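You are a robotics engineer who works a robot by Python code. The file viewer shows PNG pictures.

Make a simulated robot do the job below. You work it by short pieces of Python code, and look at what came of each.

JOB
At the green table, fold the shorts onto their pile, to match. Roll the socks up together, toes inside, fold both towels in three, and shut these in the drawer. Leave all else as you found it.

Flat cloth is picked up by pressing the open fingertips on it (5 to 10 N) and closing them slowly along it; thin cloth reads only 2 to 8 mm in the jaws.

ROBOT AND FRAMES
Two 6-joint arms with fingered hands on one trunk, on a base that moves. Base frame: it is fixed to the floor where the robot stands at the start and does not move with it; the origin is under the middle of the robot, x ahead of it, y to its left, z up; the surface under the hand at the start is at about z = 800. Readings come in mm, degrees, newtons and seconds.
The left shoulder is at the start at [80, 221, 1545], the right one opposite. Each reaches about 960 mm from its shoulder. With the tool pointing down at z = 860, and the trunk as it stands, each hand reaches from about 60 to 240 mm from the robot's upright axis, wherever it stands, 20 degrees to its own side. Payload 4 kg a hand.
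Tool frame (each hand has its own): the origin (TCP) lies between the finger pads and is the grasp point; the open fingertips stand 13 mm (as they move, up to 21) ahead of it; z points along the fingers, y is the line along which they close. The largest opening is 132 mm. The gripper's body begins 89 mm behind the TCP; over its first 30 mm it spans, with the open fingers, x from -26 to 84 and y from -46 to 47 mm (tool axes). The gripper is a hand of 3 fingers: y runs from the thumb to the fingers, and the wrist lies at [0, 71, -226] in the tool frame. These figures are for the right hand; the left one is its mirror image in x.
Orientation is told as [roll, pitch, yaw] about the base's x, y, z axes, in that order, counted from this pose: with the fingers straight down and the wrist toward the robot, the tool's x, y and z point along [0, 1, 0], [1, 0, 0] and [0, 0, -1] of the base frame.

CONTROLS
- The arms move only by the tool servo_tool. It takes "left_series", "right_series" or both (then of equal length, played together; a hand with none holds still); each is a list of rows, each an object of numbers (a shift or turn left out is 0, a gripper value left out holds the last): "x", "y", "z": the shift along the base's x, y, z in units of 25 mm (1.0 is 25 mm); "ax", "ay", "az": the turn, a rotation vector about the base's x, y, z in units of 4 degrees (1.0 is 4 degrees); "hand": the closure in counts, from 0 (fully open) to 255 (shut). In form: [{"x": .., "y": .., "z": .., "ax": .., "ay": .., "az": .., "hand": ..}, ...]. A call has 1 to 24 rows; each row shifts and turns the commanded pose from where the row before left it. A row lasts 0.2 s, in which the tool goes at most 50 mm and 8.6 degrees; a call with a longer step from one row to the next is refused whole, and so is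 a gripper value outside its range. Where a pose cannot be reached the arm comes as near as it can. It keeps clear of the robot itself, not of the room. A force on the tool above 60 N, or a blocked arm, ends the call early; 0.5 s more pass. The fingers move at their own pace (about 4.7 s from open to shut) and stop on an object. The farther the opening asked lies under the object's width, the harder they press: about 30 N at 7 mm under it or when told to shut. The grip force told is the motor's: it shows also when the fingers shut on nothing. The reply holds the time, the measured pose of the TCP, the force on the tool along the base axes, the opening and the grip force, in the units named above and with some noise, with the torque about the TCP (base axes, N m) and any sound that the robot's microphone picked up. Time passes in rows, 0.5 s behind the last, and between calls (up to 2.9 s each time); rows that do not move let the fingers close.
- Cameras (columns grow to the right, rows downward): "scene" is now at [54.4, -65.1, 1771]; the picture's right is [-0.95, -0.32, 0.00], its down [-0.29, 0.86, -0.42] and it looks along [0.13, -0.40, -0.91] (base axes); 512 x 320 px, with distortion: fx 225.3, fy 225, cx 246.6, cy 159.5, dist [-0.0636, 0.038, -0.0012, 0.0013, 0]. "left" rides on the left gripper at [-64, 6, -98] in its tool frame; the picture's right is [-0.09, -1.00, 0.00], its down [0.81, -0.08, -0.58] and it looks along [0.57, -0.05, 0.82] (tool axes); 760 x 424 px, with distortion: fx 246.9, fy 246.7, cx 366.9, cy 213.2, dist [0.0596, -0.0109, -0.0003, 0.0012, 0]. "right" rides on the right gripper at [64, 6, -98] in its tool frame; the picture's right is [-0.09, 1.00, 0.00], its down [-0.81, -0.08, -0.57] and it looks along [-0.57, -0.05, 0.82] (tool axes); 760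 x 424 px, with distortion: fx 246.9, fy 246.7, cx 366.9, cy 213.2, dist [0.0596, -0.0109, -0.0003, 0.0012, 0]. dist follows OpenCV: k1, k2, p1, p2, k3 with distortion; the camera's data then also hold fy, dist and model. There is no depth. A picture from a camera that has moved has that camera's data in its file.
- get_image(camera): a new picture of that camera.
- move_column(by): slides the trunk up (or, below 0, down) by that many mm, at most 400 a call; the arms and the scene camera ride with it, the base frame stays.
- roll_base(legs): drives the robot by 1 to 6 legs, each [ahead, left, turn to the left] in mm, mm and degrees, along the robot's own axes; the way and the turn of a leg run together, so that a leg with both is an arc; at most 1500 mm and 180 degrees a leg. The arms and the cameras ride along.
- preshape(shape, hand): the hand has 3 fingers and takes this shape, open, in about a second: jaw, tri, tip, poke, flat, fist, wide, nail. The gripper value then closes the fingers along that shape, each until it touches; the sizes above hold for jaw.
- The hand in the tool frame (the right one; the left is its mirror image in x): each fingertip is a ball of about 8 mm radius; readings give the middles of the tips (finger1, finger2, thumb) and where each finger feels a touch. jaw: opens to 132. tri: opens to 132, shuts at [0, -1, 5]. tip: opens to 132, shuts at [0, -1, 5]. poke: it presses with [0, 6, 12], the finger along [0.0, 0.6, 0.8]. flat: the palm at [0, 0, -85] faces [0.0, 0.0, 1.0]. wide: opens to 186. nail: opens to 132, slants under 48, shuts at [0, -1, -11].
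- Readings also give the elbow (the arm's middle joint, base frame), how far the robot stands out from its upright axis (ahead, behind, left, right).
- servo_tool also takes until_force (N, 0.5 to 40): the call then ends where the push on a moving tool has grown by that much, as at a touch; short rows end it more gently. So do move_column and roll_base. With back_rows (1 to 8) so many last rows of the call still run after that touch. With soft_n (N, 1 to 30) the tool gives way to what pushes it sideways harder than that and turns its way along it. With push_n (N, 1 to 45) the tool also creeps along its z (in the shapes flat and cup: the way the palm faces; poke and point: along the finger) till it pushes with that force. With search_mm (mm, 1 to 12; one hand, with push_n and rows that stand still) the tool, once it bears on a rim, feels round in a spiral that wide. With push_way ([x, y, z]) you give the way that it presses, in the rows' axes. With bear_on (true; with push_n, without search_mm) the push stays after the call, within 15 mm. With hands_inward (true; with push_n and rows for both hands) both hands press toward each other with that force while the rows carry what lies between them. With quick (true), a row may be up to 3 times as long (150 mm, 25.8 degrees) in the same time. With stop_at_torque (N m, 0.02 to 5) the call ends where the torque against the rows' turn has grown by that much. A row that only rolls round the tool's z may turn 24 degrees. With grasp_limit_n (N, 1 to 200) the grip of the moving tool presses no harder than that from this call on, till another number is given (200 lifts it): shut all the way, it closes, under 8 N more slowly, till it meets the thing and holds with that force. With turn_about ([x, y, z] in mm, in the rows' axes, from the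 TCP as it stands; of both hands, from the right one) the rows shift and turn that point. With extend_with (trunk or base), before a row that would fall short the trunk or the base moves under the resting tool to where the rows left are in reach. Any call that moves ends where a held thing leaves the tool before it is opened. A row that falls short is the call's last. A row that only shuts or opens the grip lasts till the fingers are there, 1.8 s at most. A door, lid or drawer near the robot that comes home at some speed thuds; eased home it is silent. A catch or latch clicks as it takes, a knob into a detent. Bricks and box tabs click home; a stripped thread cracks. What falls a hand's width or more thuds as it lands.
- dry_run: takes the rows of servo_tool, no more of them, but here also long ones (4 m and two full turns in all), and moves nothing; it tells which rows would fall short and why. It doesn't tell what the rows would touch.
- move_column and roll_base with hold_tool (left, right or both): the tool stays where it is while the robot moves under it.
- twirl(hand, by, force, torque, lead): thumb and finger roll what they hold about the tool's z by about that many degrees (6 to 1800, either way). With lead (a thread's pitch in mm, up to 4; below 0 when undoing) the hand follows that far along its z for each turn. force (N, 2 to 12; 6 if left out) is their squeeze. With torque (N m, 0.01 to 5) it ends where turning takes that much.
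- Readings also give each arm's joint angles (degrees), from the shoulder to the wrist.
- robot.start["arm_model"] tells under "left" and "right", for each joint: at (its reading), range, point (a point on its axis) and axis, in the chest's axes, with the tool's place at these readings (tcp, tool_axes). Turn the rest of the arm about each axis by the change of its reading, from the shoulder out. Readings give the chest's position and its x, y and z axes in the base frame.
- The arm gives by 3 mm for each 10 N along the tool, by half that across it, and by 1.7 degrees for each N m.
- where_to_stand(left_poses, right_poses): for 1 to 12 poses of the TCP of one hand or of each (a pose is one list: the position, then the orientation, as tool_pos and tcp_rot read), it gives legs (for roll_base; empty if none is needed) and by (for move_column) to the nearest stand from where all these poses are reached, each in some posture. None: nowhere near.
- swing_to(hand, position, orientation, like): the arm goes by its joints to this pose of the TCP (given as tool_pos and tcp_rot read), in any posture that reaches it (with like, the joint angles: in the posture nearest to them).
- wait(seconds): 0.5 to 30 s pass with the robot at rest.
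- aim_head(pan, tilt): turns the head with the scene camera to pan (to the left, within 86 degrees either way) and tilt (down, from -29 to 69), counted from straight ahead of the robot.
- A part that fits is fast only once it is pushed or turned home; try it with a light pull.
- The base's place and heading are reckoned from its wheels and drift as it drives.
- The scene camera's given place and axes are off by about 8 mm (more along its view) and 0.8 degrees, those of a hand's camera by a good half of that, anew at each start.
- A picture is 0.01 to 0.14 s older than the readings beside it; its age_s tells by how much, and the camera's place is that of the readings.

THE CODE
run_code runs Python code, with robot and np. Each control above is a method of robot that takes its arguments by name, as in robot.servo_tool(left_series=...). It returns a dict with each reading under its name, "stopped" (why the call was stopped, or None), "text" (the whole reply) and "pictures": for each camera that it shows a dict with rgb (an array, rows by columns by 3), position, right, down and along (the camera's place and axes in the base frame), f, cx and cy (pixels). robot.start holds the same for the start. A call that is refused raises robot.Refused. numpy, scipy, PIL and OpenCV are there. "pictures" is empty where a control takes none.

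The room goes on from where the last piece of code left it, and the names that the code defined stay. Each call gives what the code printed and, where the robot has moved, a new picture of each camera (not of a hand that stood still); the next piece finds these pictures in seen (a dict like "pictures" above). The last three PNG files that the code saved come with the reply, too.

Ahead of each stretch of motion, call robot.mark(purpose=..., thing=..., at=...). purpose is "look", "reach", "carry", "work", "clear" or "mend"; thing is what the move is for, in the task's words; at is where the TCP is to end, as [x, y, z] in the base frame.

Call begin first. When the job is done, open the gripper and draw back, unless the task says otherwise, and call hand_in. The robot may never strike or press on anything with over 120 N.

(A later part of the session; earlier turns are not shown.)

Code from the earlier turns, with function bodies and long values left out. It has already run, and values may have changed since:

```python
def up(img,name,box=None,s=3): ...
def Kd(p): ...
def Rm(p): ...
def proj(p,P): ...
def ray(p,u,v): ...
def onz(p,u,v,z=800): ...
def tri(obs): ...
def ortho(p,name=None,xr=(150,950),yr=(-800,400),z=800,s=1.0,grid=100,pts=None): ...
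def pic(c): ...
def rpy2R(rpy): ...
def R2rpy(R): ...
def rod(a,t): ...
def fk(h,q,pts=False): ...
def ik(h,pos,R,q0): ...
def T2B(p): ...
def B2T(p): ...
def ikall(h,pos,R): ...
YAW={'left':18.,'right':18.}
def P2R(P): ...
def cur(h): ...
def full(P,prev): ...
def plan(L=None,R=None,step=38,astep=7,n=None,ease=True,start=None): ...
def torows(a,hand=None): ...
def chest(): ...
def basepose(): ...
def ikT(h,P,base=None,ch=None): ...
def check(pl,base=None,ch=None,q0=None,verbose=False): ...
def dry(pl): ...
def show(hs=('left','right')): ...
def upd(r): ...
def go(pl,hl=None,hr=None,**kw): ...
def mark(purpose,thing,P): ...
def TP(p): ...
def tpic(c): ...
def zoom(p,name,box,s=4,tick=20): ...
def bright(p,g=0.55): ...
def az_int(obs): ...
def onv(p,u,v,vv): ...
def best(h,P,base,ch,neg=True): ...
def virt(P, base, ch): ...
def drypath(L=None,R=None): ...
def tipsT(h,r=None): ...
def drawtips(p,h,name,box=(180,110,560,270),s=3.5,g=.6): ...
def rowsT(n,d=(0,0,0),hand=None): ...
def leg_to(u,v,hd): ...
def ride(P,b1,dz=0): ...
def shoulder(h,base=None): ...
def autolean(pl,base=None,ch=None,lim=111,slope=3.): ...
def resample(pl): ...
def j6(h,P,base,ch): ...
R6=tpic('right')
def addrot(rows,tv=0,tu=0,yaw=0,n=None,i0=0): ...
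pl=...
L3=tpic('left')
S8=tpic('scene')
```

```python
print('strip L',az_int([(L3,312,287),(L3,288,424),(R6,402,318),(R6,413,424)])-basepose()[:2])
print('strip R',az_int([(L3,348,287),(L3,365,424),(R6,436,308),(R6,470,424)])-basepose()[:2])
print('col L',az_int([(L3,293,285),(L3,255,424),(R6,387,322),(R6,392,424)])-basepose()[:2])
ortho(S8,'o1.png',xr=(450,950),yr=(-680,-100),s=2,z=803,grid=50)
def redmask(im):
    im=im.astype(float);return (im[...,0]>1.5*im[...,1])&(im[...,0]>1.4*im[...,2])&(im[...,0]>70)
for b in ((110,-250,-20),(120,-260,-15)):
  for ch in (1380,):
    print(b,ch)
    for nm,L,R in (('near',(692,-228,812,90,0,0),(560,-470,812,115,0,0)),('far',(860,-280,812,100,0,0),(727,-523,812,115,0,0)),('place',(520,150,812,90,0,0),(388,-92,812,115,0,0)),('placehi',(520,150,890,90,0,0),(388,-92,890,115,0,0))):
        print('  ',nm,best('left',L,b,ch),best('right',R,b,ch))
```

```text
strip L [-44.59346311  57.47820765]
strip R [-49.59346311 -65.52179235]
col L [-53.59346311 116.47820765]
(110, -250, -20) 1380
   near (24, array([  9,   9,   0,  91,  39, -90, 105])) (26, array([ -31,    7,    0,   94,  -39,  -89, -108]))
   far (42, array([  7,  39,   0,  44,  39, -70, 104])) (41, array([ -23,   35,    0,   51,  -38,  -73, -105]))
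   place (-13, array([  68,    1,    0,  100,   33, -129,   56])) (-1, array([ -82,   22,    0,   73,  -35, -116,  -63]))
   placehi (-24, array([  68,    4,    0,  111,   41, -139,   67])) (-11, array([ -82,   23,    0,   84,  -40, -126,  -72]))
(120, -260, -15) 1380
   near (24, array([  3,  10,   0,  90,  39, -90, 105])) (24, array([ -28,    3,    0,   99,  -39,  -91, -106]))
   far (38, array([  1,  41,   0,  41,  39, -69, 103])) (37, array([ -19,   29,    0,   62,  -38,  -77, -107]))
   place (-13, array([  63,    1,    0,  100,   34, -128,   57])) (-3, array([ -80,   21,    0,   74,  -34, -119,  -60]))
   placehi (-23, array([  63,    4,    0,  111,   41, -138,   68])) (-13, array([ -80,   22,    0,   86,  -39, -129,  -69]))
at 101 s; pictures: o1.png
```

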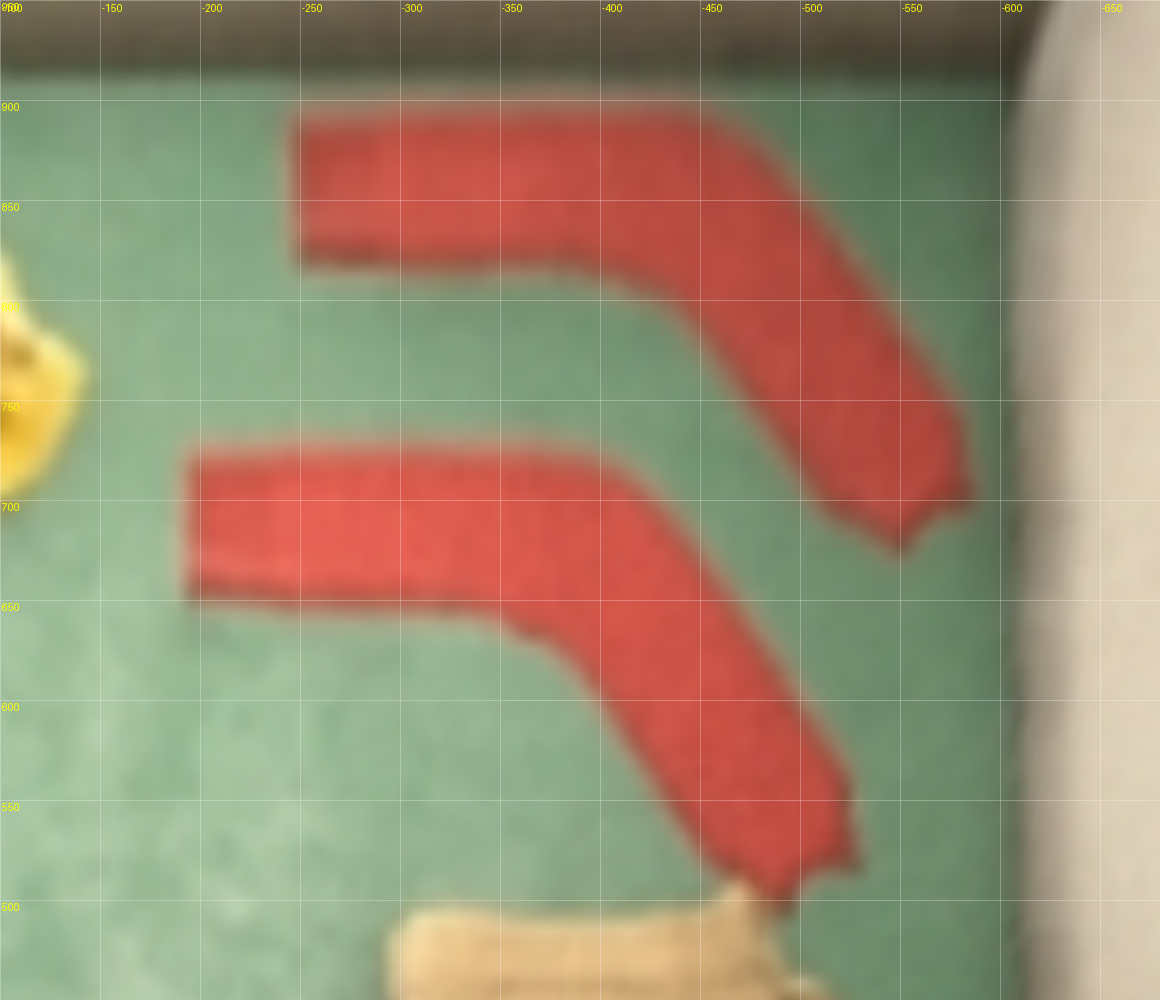

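```python
b3=(120,-255,-15);ch3=1370
for nm,L,R in (('near',(690,-223,812,-90,0,0),(549,-477,812,115,0,0)),('far',(856,-277,812,-97,6,0),(722,-533,812,112,0,0)),('place',(607,-41,812,-70,0,0),(586,-331,812,140,0,0)),('placehi',(607,-41,890,-70,12,0),(586,-331,890,140,0,0))):
    print('  ',nm,best('left',L,b3,ch3),best('right',R,b3,ch3))
Lh=virt((690,-223,870,-90,0,0),b3,ch3);Rh=virt((552,-475,885,115,0,0),b3,ch3);print(Lh.round(),Rh.round())
plC=autolean(plan(L=[(280,-170,975,10,22,-5),tuple(Lh)],R=[(250,-420,1010,110,12,0),tuple(Rh)]));check(plC);dry(plC)
```

```text
near (0, array([ -13,   17,    0,   81,  -39, -114,  -73])) (23, array([ -26,    1,    0,  102,  -39,  -92, -109]))
   far (20, array([-12,  51,   0,  23, -40, -86, -61])) (35, array([ -17,   28,    0,   65,  -38,  -80, -107]))
   place (-2, array([   8,    0,    0,  104,  -40, -117,  -78])) (30, array([ -43,    9,    0,   92,  -37,  -85, -115]))
   placehi (-3, array([   7,   -4,    0,  122,  -43, -119,  -79])) (20, array([ -43,   11,    0,  103,  -37,  -95, -122]))
[ 369.  -53. 1080.  -74.    0.    0.] [ 304. -333. 1094.  131.    0.    0.]
left margins [44, 44, 44, 44, 45, 39, 34, 28, 23, 18, 14, 10, 6, 4, 4, 4, 4, 4, 4, 4, 5, 4, 4, 4, 4, 4, 4] end q [ -14.    8.    0.  103.  -40. -110.  -70.]
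right margins [37, 37, 36, 36, 35, 35, 34, 32, 31, 29, 28, 27, 26, 25, 24, 23, 22, 21, 20, 19, 18, 17, 16, 15, 15, 14, 14] end q [ -27.    4.    0.  111.  -40. -101. -116.]
every row is in reach
left fingertips at the last pose, as now bent (base frame): [[323.0, -191.0, 1074.0], [346.0, -192.0, 1081.0], [338.0, -138.0, 1072.0]]
right fingertips at the last pose, as now bent (base frame): [[168.0, -395.0, 1089.0], [190.0, -387.0, 1089.0], [196.0, -432.0, 1090.0]]
at 101 s; pictures: scene
```

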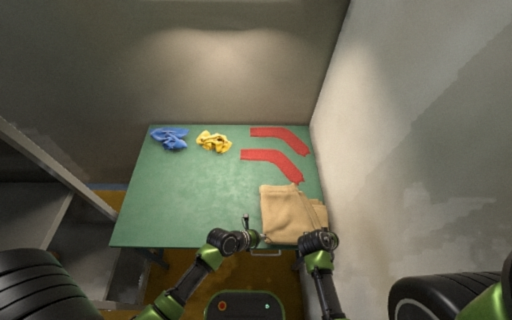

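```python
b3=(125,-255,-15);ch3=1385
for nm,L,R in (('near',(690,-223,812,-110,0,0),(549,-477,812,115,0,0)),('far',(854,-277,812,-110,5,0),(722,-533,812,112,0,0)),('place',(607,-41,812,-85,0,0),(586,-331,812,140,0,0)),('placehi',(607,-41,890,-85,10,0),(586,-331,890,140,0,0))):
    print('  ',nm,best('left',L,b3,ch3),best('right',R,b3,ch3))
Lh=virt((690,-223,870,-110,0,0),b3,ch3);Rh=virt((556,-472,890,115,0,0),b3,ch3)
plC=autolean(plan(L=[(280,-170,975,0,22,-5),tuple(Lh)],R=[(250,-420,1010,110,12,0),tuple(Rh)]));check(plC)
mark("reach","socks",(690,-223,815))
go(plC,hl=180,hr=185);show()
Lq=tpic('left');Rq=tpic('right')
upd(robot.roll_base(legs=[leg_to(*b3)]));YAW['left']-=15;YAW['right']-=15;show()
S9=tpic('scene');ortho(S9,'o1.png',xr=(150,950),yr=(-680,200),s=1.3,z=803,grid=50)
```

```text
near (13, array([ -14,   13,    0,   85,  -41, -102,  -88])) (25, array([ -27,    0,    0,  101,  -39,  -90, -107]))
   far (30, array([-12,  45,   0,  33, -43, -82, -73])) (36, array([ -17,   27,    0,   63,  -38,  -78, -106]))
   place (8, array([   7,   -4,    0,  105,  -41, -107,  -87])) (31, array([ -43,    8,    0,   91,  -37,  -83, -113]))
   placehi (5, array([   6,   -8,    0,  122,  -43, -109,  -89])) (21, array([ -43,   10,    0,  102,  -37,  -93, -120]))
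left margins [44, 44, 44, 44, 45, 40, 34, 29, 24, 19, 15, 11, 8, 5, 4, 4, 4, 5, 4, 4, 4, 4, 4, 4, 4, 4, 4, 4, 5, 6] end q [ -14.   14.    0.   93.  -42. -109.  -95.]
right margins [37, 37, 36, 36, 35, 35, 34, 33, 32, 31, 29, 28, 27, 26, 25, 24, 23, 23, 22, 21, 20, 19, 19, 18, 17, 17, 16, 15, 15, 15] end q [ -27.    4.    0.  110.  -40. -100. -115.]
  >> left joints allow a turn about the tool's z of: [180.0, -150.0]
  >> right joints allow a turn about the tool's z of: [40.0, -70.0]
  >> left joints allow a turn about the tool's z of: [80.0, -10.0]
  >> right joints allow a turn about the tool's z of: [20.0, -60.0]
left [ 3.6500e+02 -5.4700e+01  1.0638e+03 -9.4500e+01 -1.0000e-01 -2.0000e-01] F [ 0.   0.  -0.5] w 37.8 g 0.0 q [ -14   14    0   94  -42 -109  -95]
right [ 302.6 -329.9 1084.4  130.5    0.     0. ] F [-0.4 -0.6 -0.4] w 36.2 g 0.0 q [ -28    4    0  110  -40 -100 -114]
t 108.4 base [-171.4 -237.5    0.6] ch 1579.5 stopped None []
left [ 6.8500e+02 -2.2130e+02  1.0632e+03 -1.0980e+02 -2.0000e-01 -2.0000e-01] F [-0.4  0.2 -0.8] w 37.8 g 0.0 q [ -14   14    0   94  -42 -109  -95]
right [ 552.6 -470.5 1083.7  115.2    0.     0. ] F [-0.3 -0.3 -0.1] w 36.2 g 0.1 q [ -27    4    0  110  -40 -100 -114]
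t 111.2 base [ 118.3 -258.3  -14.7] ch 1579.5 stopped None []
at 111 s; pictures: scene, right, left, o1.png
```

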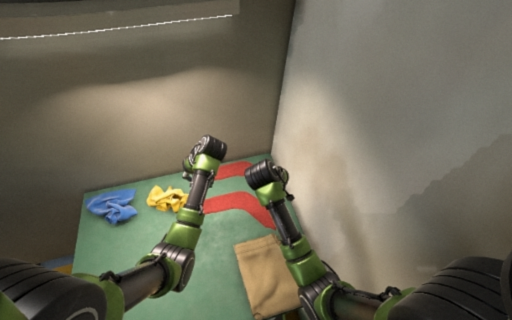

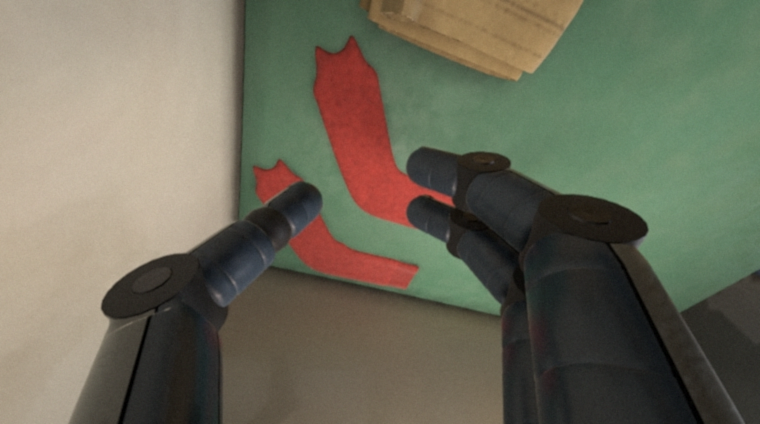

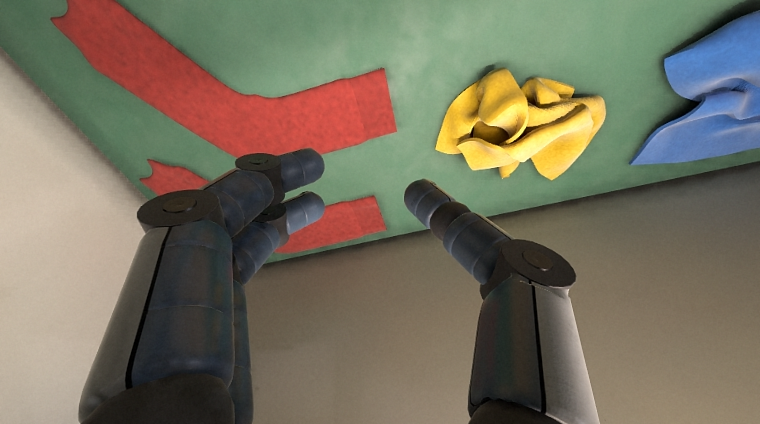

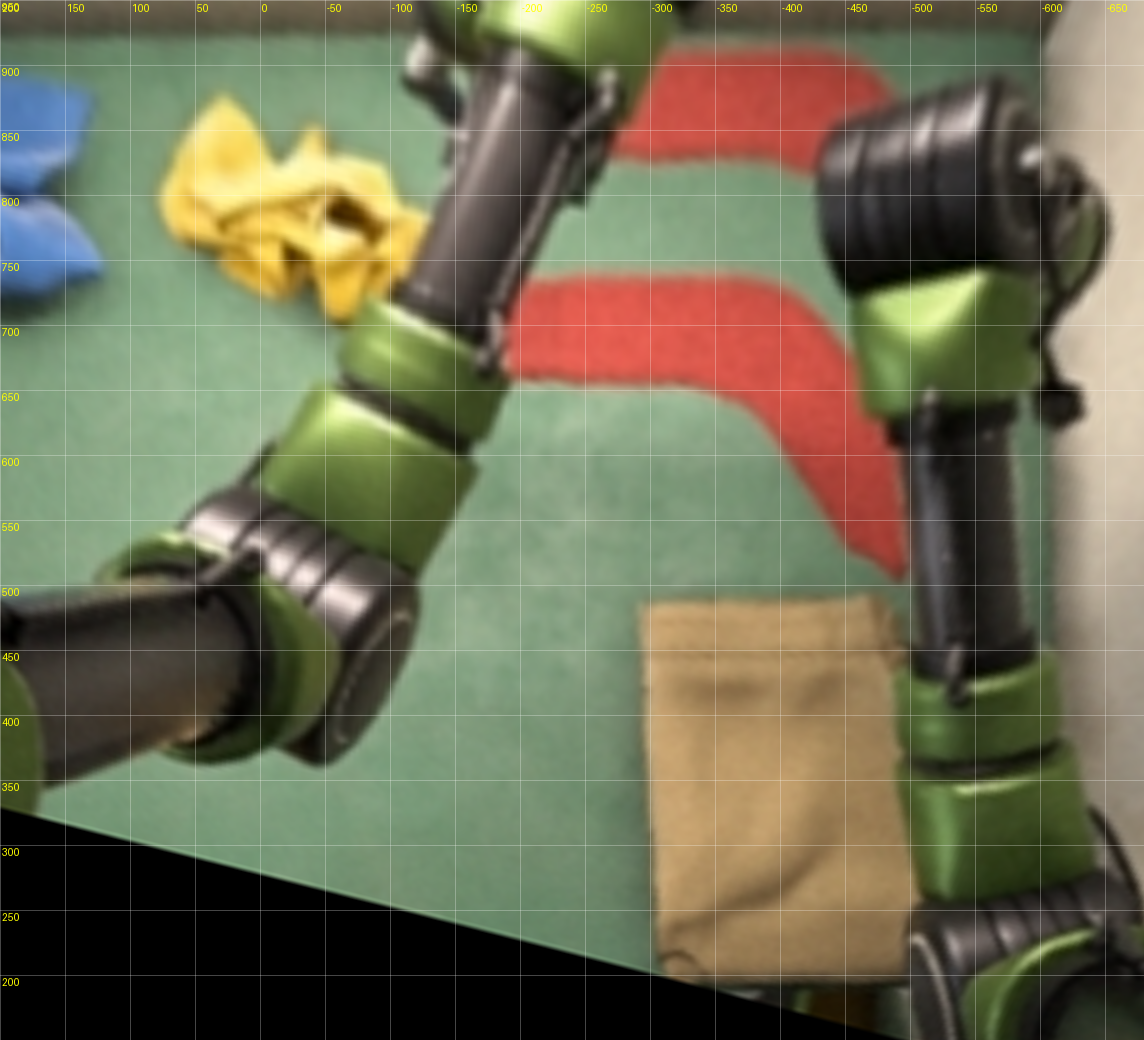

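```python
Lhi=tpic('left');Rhi=tpic('right')
upd(robot.move_column(by=-194));show()
L3=tpic('left');R3=tpic('right')
ortho(Lhi,'o1.png',xr=(480,960),yr=(-650,150),s=1.6,z=803,grid=50)
ortho(L3,'o2.png',xr=(620,920),yr=(-380,-100),s=3,z=805,grid=25,pts=tipsT('left'))
ortho(R3,'o3.png',xr=(470,800),yr=(-630,-330),s=3,z=805,grid=25,pts=tipsT('right'))
```

```text
left [ 6.835e+02 -2.208e+02  8.708e+02 -1.098e+02 -1.000e-01 -2.000e-01] F [ 0.4  0.4 -0.5] w 37.8 g 0.1 q [ -14   14    0   94  -42 -109  -95]
right [ 5.512e+02 -4.703e+02  8.908e+02  1.152e+02  1.000e-01  0.000e+00] F [0.1 0.3 0. ] w 36.2 g 0.0 q [ -27    4    0  110  -40 -100 -114]
t 114.2 base [ 118.2 -258.3  -14.7] ch 1385.8 stopped None []
at 114 s; pictures: scene, right, left, o1.png, o2.png, o3.png
```

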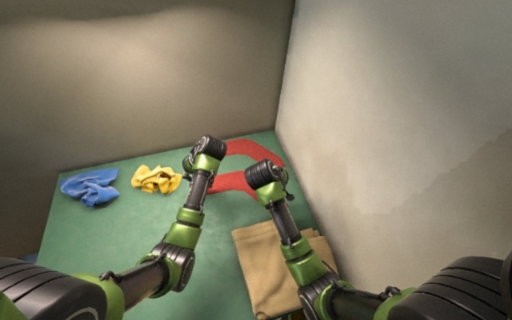

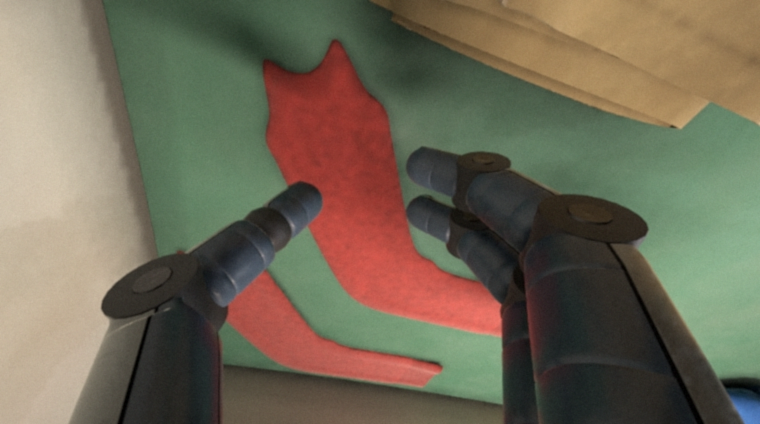

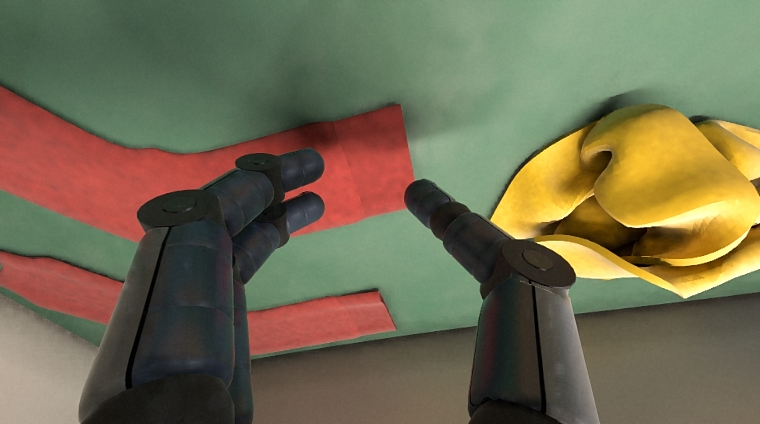

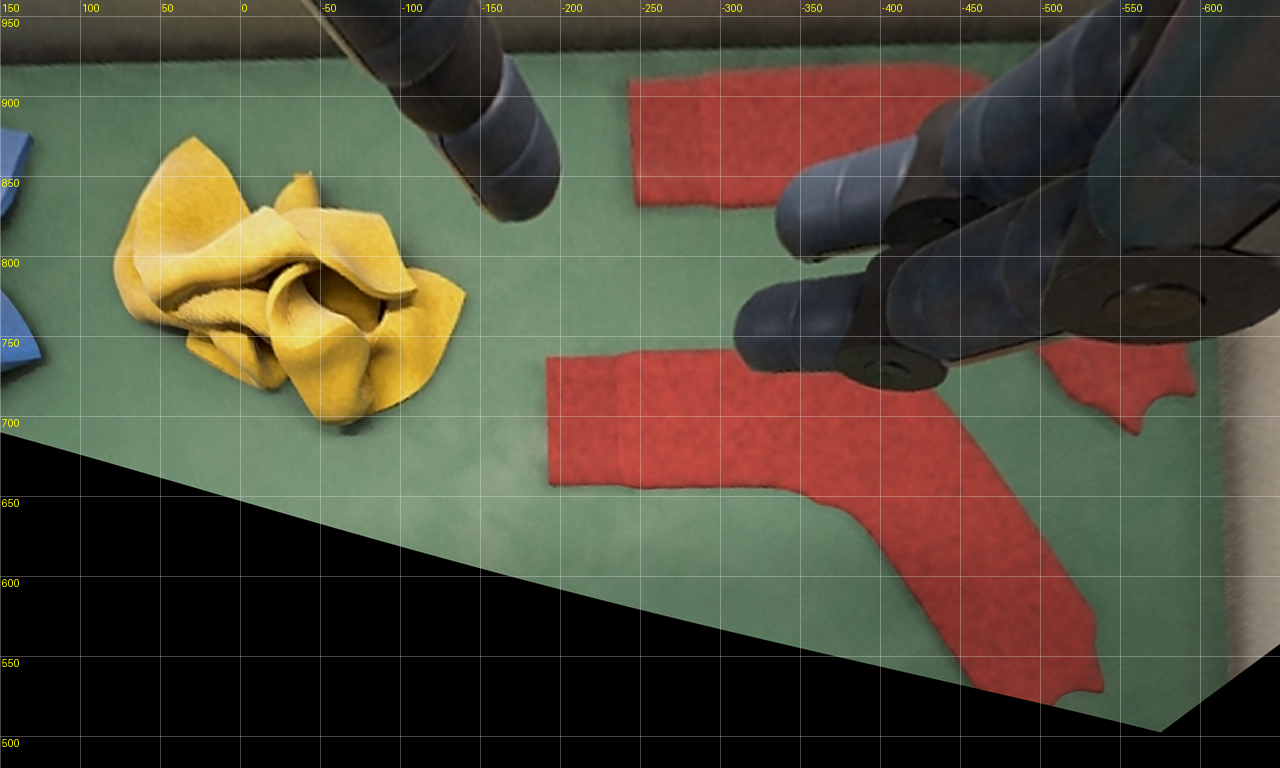

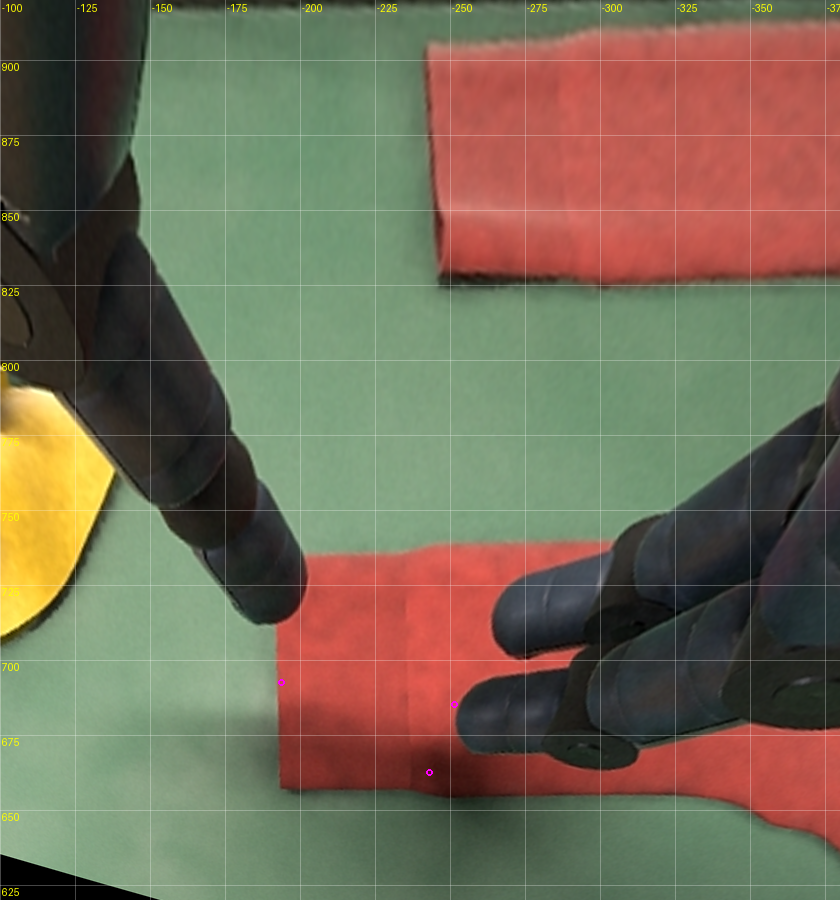

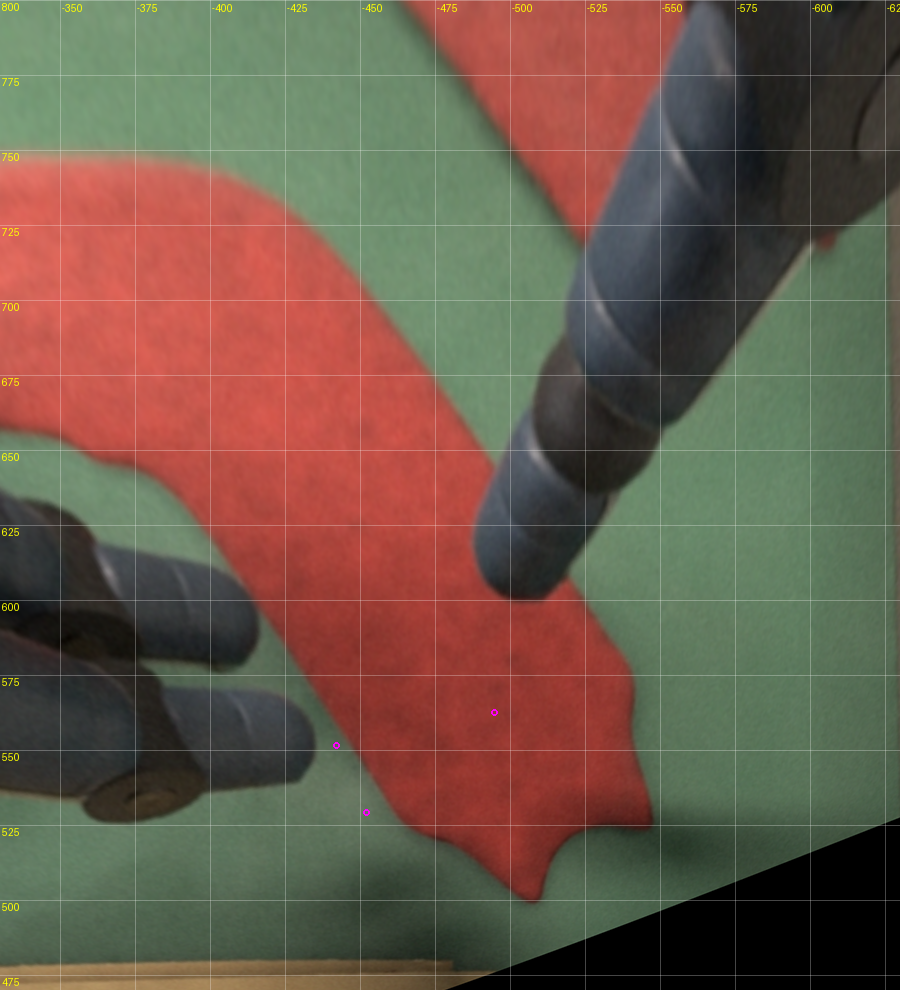

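```python
def pinch(L=None,R=None,f=7,n=9,pre=4):
    # L,R: (start counts, shift)
    kw={}
    for h,a in (('left',L),('right',R)):
        if a is not None: kw[h+'_series']=rowsT(pre,hand=a[0])+rowsT(n,a[1],(a[0],255))+rowsT(3,hand=255)
    return upd(robot.servo_tool(**kw,push_n=f))
go(plan(L=[(696,-226,820,-108)],R=[(572,-484,820,122)],step=20))
pinch(L=(180,(-4,-12,0)),R=(185,(0,0,0)));show()
mark("carry","socks",(612,-45,825))
pl=plan(L=[(692,-234,850,-108,3,0)],R=[(576,-480,850,122)],step=15);go(pl);show()
L3=tpic('left');R3=tpic('right')
```

```text
>> left joints allow a turn about the tool's z of: [80.0, -20.0]
  >> right joints allow a turn about the tool's z of: [50.0, -50.0]
  >> left_mean force: [1.23, 1.14, 6.2]
  >> right_mean force: [-0.2, 1.8, 7.02]
  >> left joints allow a turn about the tool's z of: [80.0, -20.0]
  >> right joints allow a turn about the tool's z of: [50.0, -50.0]
left [ 6.926e+02 -2.380e+02  8.126e+02 -1.082e+02 -0.000e+00 -1.000e-01] F [0.7 1.4 7.3] w 9.6 g 30.2 q [ -15   16    0   81  -40 -103  -86]
right [ 5.719e+02 -4.836e+02  8.125e+02  1.219e+02  1.000e-01 -0.000e+00] F [-0.7  2.1  6.5] w 9.6 g 30.2 q [ -24    3    0   97  -37  -84 -114]
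t 119.2 base [ 118.2 -258.4  -14.7] ch 1385.8 stopped None []
  >> left joints allow a turn about the tool's z of: [80.0, -10.0]
  >> right joints allow a turn about the tool's z of: [40.0, -50.0]
left [ 6.917e+02 -2.338e+02  8.465e+02 -1.078e+02  2.800e+00  1.000e-01] F [ 0.1 -0.4 -0.4] w 9.3 g 29.9 q [ -16   14    0   89  -42 -106  -88]
right [ 575.5 -480.5  847.3  121.9    0.     0. ] F [-0.1  0.4  0.2] w 9.0 g 30.2 q [ -25    4    0  102  -37  -89 -117]
t 120.8 base [ 118.2 -258.3  -14.7] ch 1385.8 stopped None []
at 121 s; pictures: scene, right, left
```

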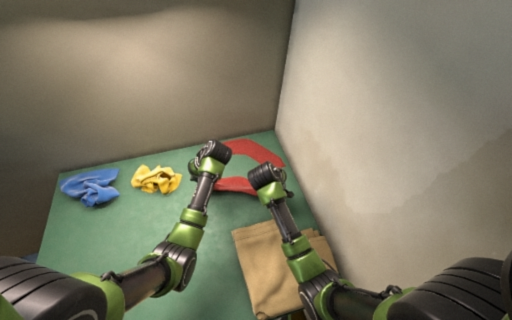

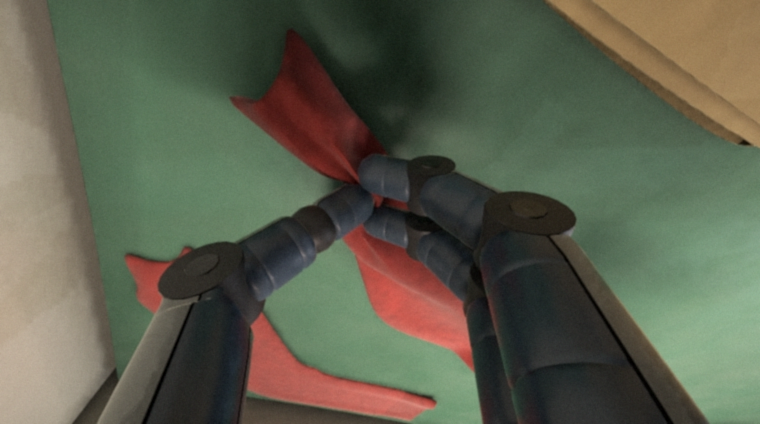

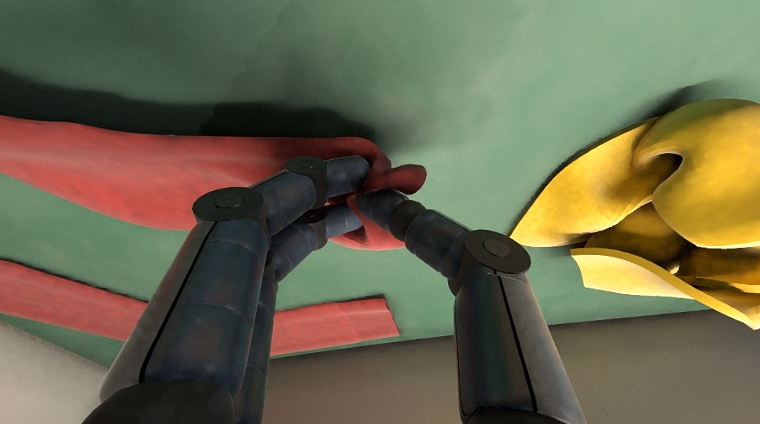

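```python
pl=plan(L=[(650,-150,858,-96,5,0),(603,-72,848,-86,4,0),(584,-56,822,-83,1,0)],R=[(592,-410,858,134),(595,-345,848,144),(578,-330,822,147)],step=25);check(pl);go(pl);show()
mark("clear","socks",(584,-40,860))
go(plan(L=[(582,-44,820)],R=[(578,-330,819)],n=4,ease=False),hl=[230,205,185,180],hr=[230,205,185,180])
pl=plan(L=[(585,-30,835),(620,-70,890,-92,8,0)],R=[(578,-330,835),(600,-370,890,135)],step=25);check(pl);go(pl)
L3=tpic('left');R3=tpic('right');S9=tpic('scene');ortho(S9,'o1.png',xr=(450,950),yr=(-680,100),s=1.6,z=803,grid=50)
```

```text
left margins [9, 8, 7, 6, 5, 4, 4, 4, 4, 4, 4, 4] end q [   4.   -5.    0.  108.  -41. -110.  -84.]
right margins [26, 26, 26, 26, 27, 27, 28, 29, 30, 31, 33, 34] end q [ -42.    7.    0.   94.  -35.  -81. -120.]
  >> left joints allow a turn about the tool's z of: [90.0, 0.0]
  >> right joints allow a turn about the tool's z of: [60.0, -40.0]
left [583.5 -55.9 822.2 -82.8   1.2  -0. ] F [ 0.8  0.2 -0.6] w 9.0 g 29.9 q [   4   -6    0  109  -41 -110  -84]
right [ 5.779e+02 -3.291e+02  8.217e+02  1.472e+02 -1.000e-01  2.000e-01] F [0.7 0.  0.8] w 8.6 g 30.3 q [ -42    7    0   94  -34  -81 -120]
t 124.2 base [ 118.2 -258.3  -14.7] ch 1385.8 stopped None []
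  >> left joints allow a turn about the tool's z of: [80.0, -10.0]
  >> right joints allow a turn about the tool's z of: [60.0, -40.0]
left margins [6, 6, 5, 4, 5, 5, 6] end q [   2.   -3.    0.  117.  -44. -109.  -93.]
right margins [35, 34, 32, 29, 26, 23, 22] end q [ -37.   12.    0.  100.  -36.  -93. -120.]
  >> left joints allow a turn about the tool's z of: [80.0, -10.0]
  >> right joints allow a turn about the tool's z of: [40.0, -50.0]
at 127 s; pictures: scene, right, left, o1.png
```

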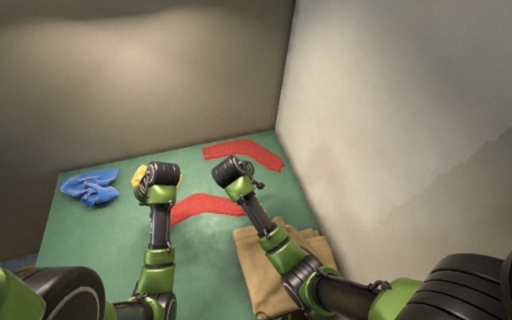

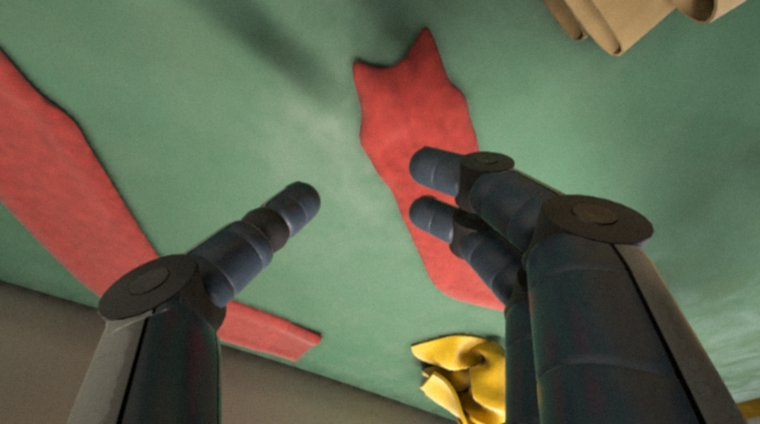

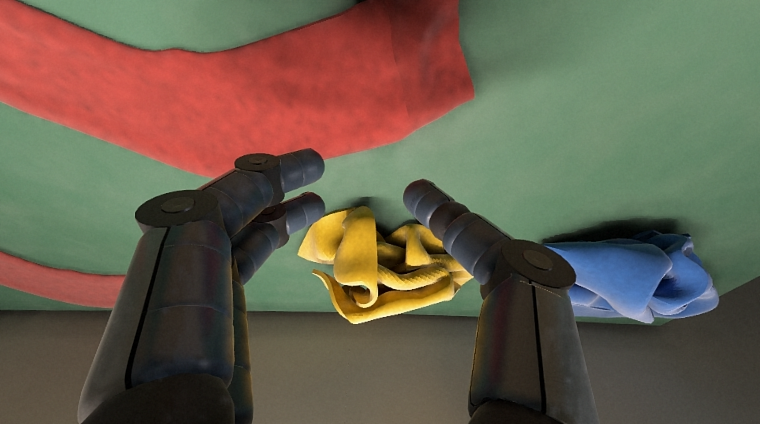

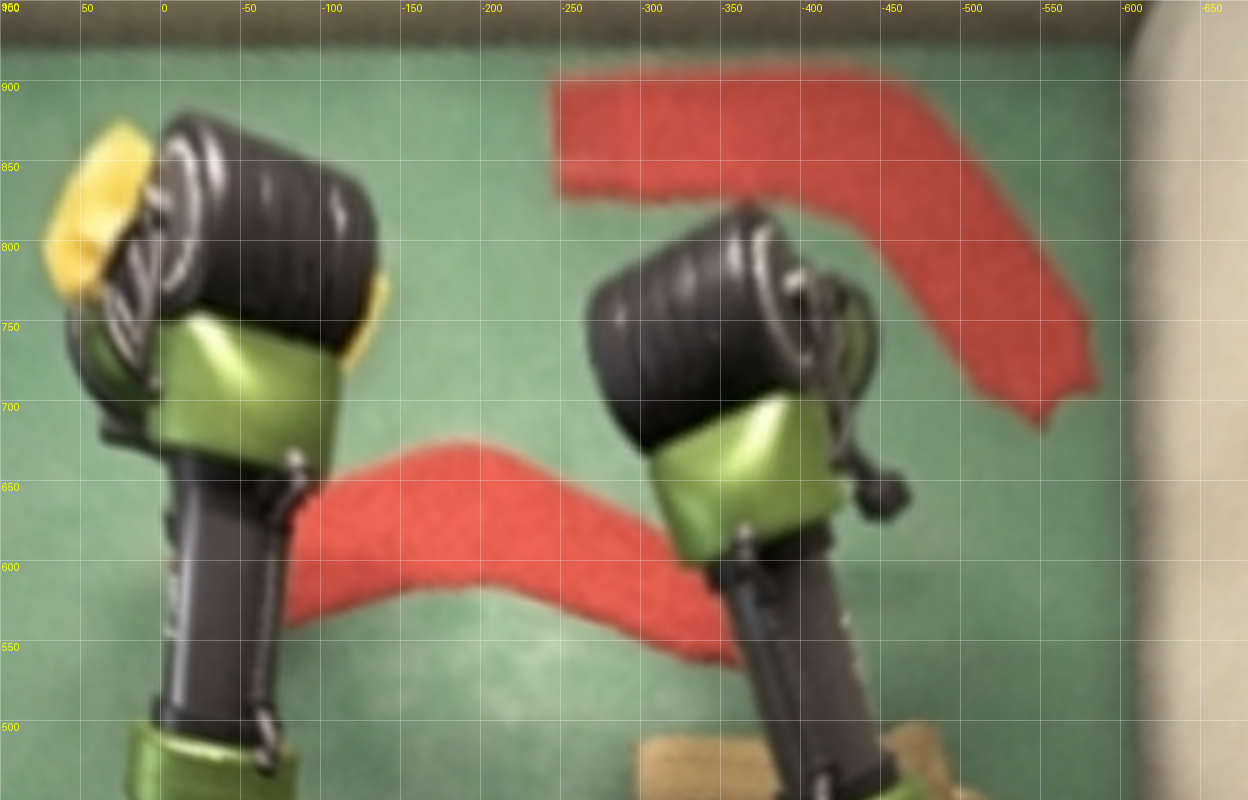

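```python
sockA=(L3,R3,S9)
mark("reach","socks",(862,-277,815))
pl=plan(L=[(760,-190,900,-102,8,0),(860,-277,855,-108,5,0)],R=[(690,-470,895,125),(758,-537,860,118)],step=35);check(pl);go(pl);show()
L3=tpic('left');R3=tpic('right')
ortho(L3,'o2.png',xr=(780,960),yr=(-400,-170),s=3.5,z=805,grid=25,pts=tipsT('left'))
ortho(R3,'o3.png',xr=(670,880),yr=(-650,-420),s=3.5,z=805,grid=25,pts=tipsT('right'))
```

```text
left margins [6, 5, 5, 5, 6, 8, 9, 11, 15, 19, 24, 28] end q [-12.  47.   0.  36. -42. -87. -76.]
right margins [22, 22, 23, 23, 24, 26, 27, 28, 30, 33, 36, 38] end q [ -16.   34.    0.   60.  -36.  -77. -113.]
  >> left joints allow a turn about the tool's z of: [80.0, -10.0]
  >> right joints allow a turn about the tool's z of: [60.0, -50.0]
left [ 8.604e+02 -2.777e+02  8.543e+02 -1.081e+02  4.900e+00  3.000e-01] F [ 0.2  0.8 -0.4] w 38.7 g 0.0 q [-12  46   0  38 -42 -88 -77]
right [ 7.579e+02 -5.374e+02  8.600e+02  1.182e+02  2.000e-01 -1.000e-01] F [-0.1  0.4  0.5] w 39.0 g 0.1 q [ -16   33    0   62  -36  -77 -114]
t 130.3 base [ 118.2 -258.3  -14.7] ch 1385.8 stopped None []
at 130 s; pictures: scene, right, left, o2.png, o3.png
```

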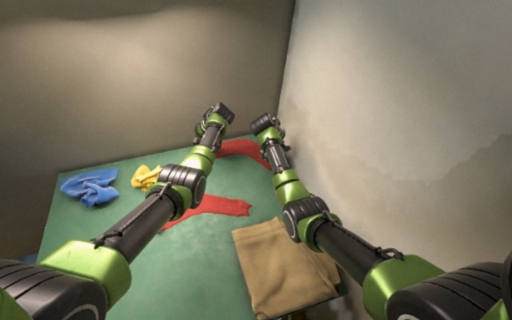

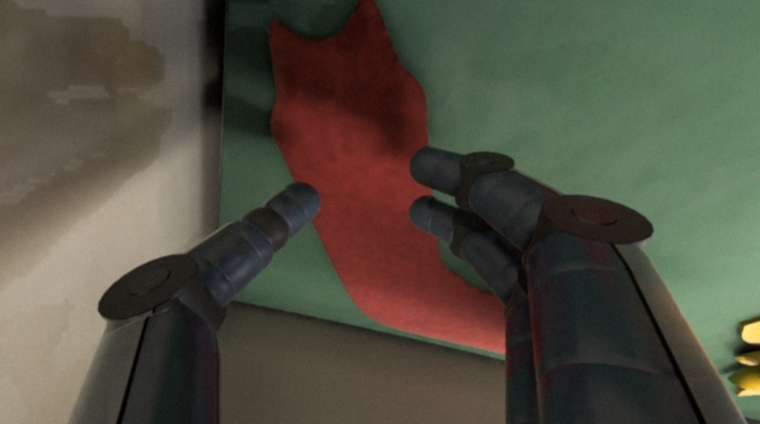

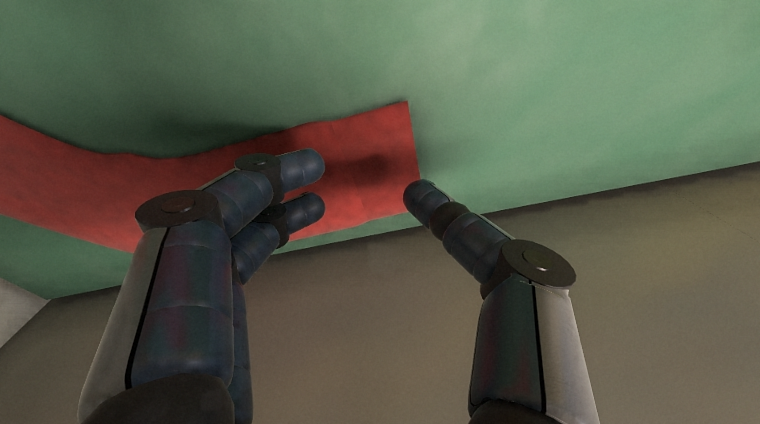

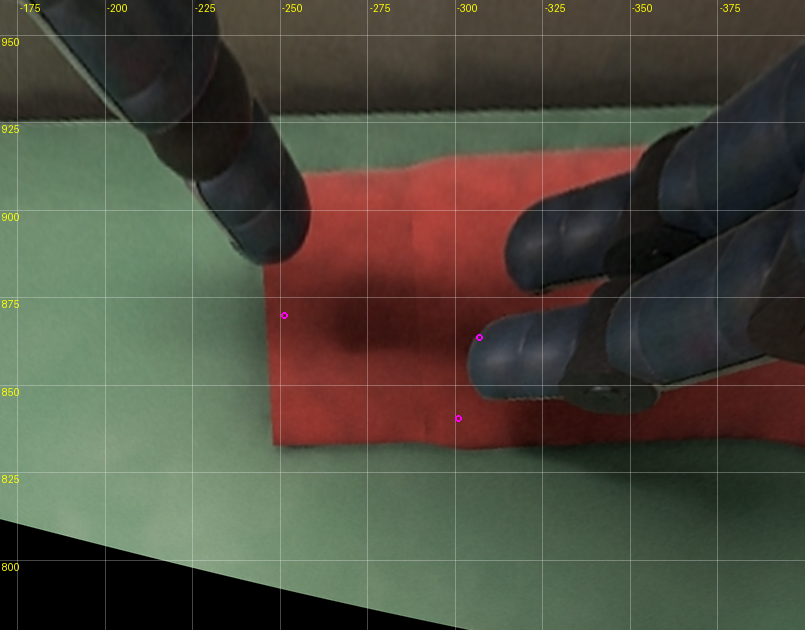

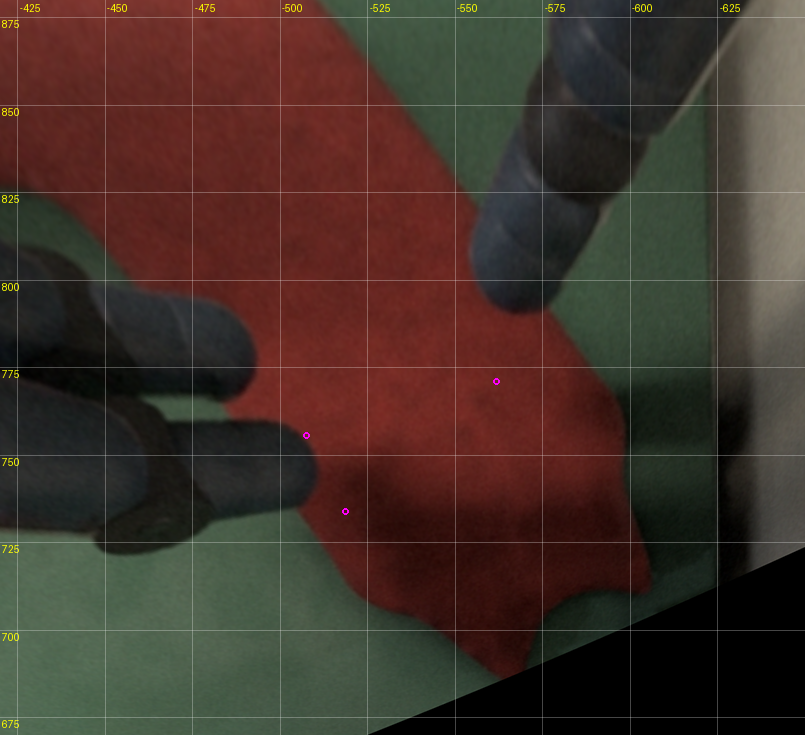

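```python
print(best('left',(869,-291,811,-108,4,0),None,1386),best('left',(869,-291,811,-108,4,0),None,1361))
go(plan(L=[(869,-279,846,-108,3,0)],R=[(758,-542,846,122)],n=3,ease=False))
upd(robot.move_column(by=-25))
pinch(L=(180,(-4,-12,0)),R=(183,(0,0,0)),pre=5);show()
mark("carry","socks",(584,-56,830))
pl=plan(L=[(860,-285,855,-108,4,0)],R=[(756,-535,855,122)],step=15);go(pl);show()
ortho(sockA[1],'o1.png',xr=(480,720),yr=(-450,-150),s=3,z=805,grid=25)
ortho(sockA[0],'o2.png',xr=(520,720),yr=(-300,40),s=3,z=805,grid=25)
```

```text
(-999, None) (-999, None)
  >> left joints allow a turn about the tool's z of: [80.0, 0.0]
  >> right joints allow a turn about the tool's z of: [50.0, -40.0]
  >> left hand out of reach, approached as far as the arm can: row 2 (row 2: the arm is stretched; short by 0.0 mm and 0.0 degrees)
  >> left joints allow a turn about the tool's z of: [80.0, 0.0]
  >> right joints allow a turn about the tool's z of: [50.0, -40.0]
left [ 8.708e+02 -2.800e+02  8.166e+02 -1.081e+02  3.100e+00 -3.000e-01] F [-0.5 -0.1  1.9] w 38.7 g 0.0 q [-11  57   0  14 -42 -78 -70]
right [ 7.584e+02 -5.420e+02  8.167e+02  1.219e+02 -1.000e-01 -1.000e-01] F [0.5 0.3 0.8] w 37.4 g 0.1 q [ -16   33    0   59  -35  -73 -116]
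t 133.8 base [ 118.2 -258.3  -14.7] ch 1360.5 stopped None []
  >> left joints allow a turn about the tool's z of: [80.0, -20.0]
  >> right joints allow a turn about the tool's z of: [70.0, -40.0]
left [ 8.581e+02 -2.833e+02  8.547e+02 -1.081e+02  3.800e+00 -1.000e-01] F [ 0.4  0.4 -0.7] w 38.7 g 0.1 q [-12  45   0  44 -41 -92 -81]
right [ 7.562e+02 -5.355e+02  8.546e+02  1.219e+02 -1.000e-01 -1.000e-01] F [-0.3  0.1 -0.6] w 37.4 g 0.0 q [ -16   33    0   67  -35  -79 -120]
t 136.4 base [ 118.2 -258.3  -14.7] ch 1360.1 stopped None []
at 136 s; pictures: scene, right, left, o1.png, o2.png
```

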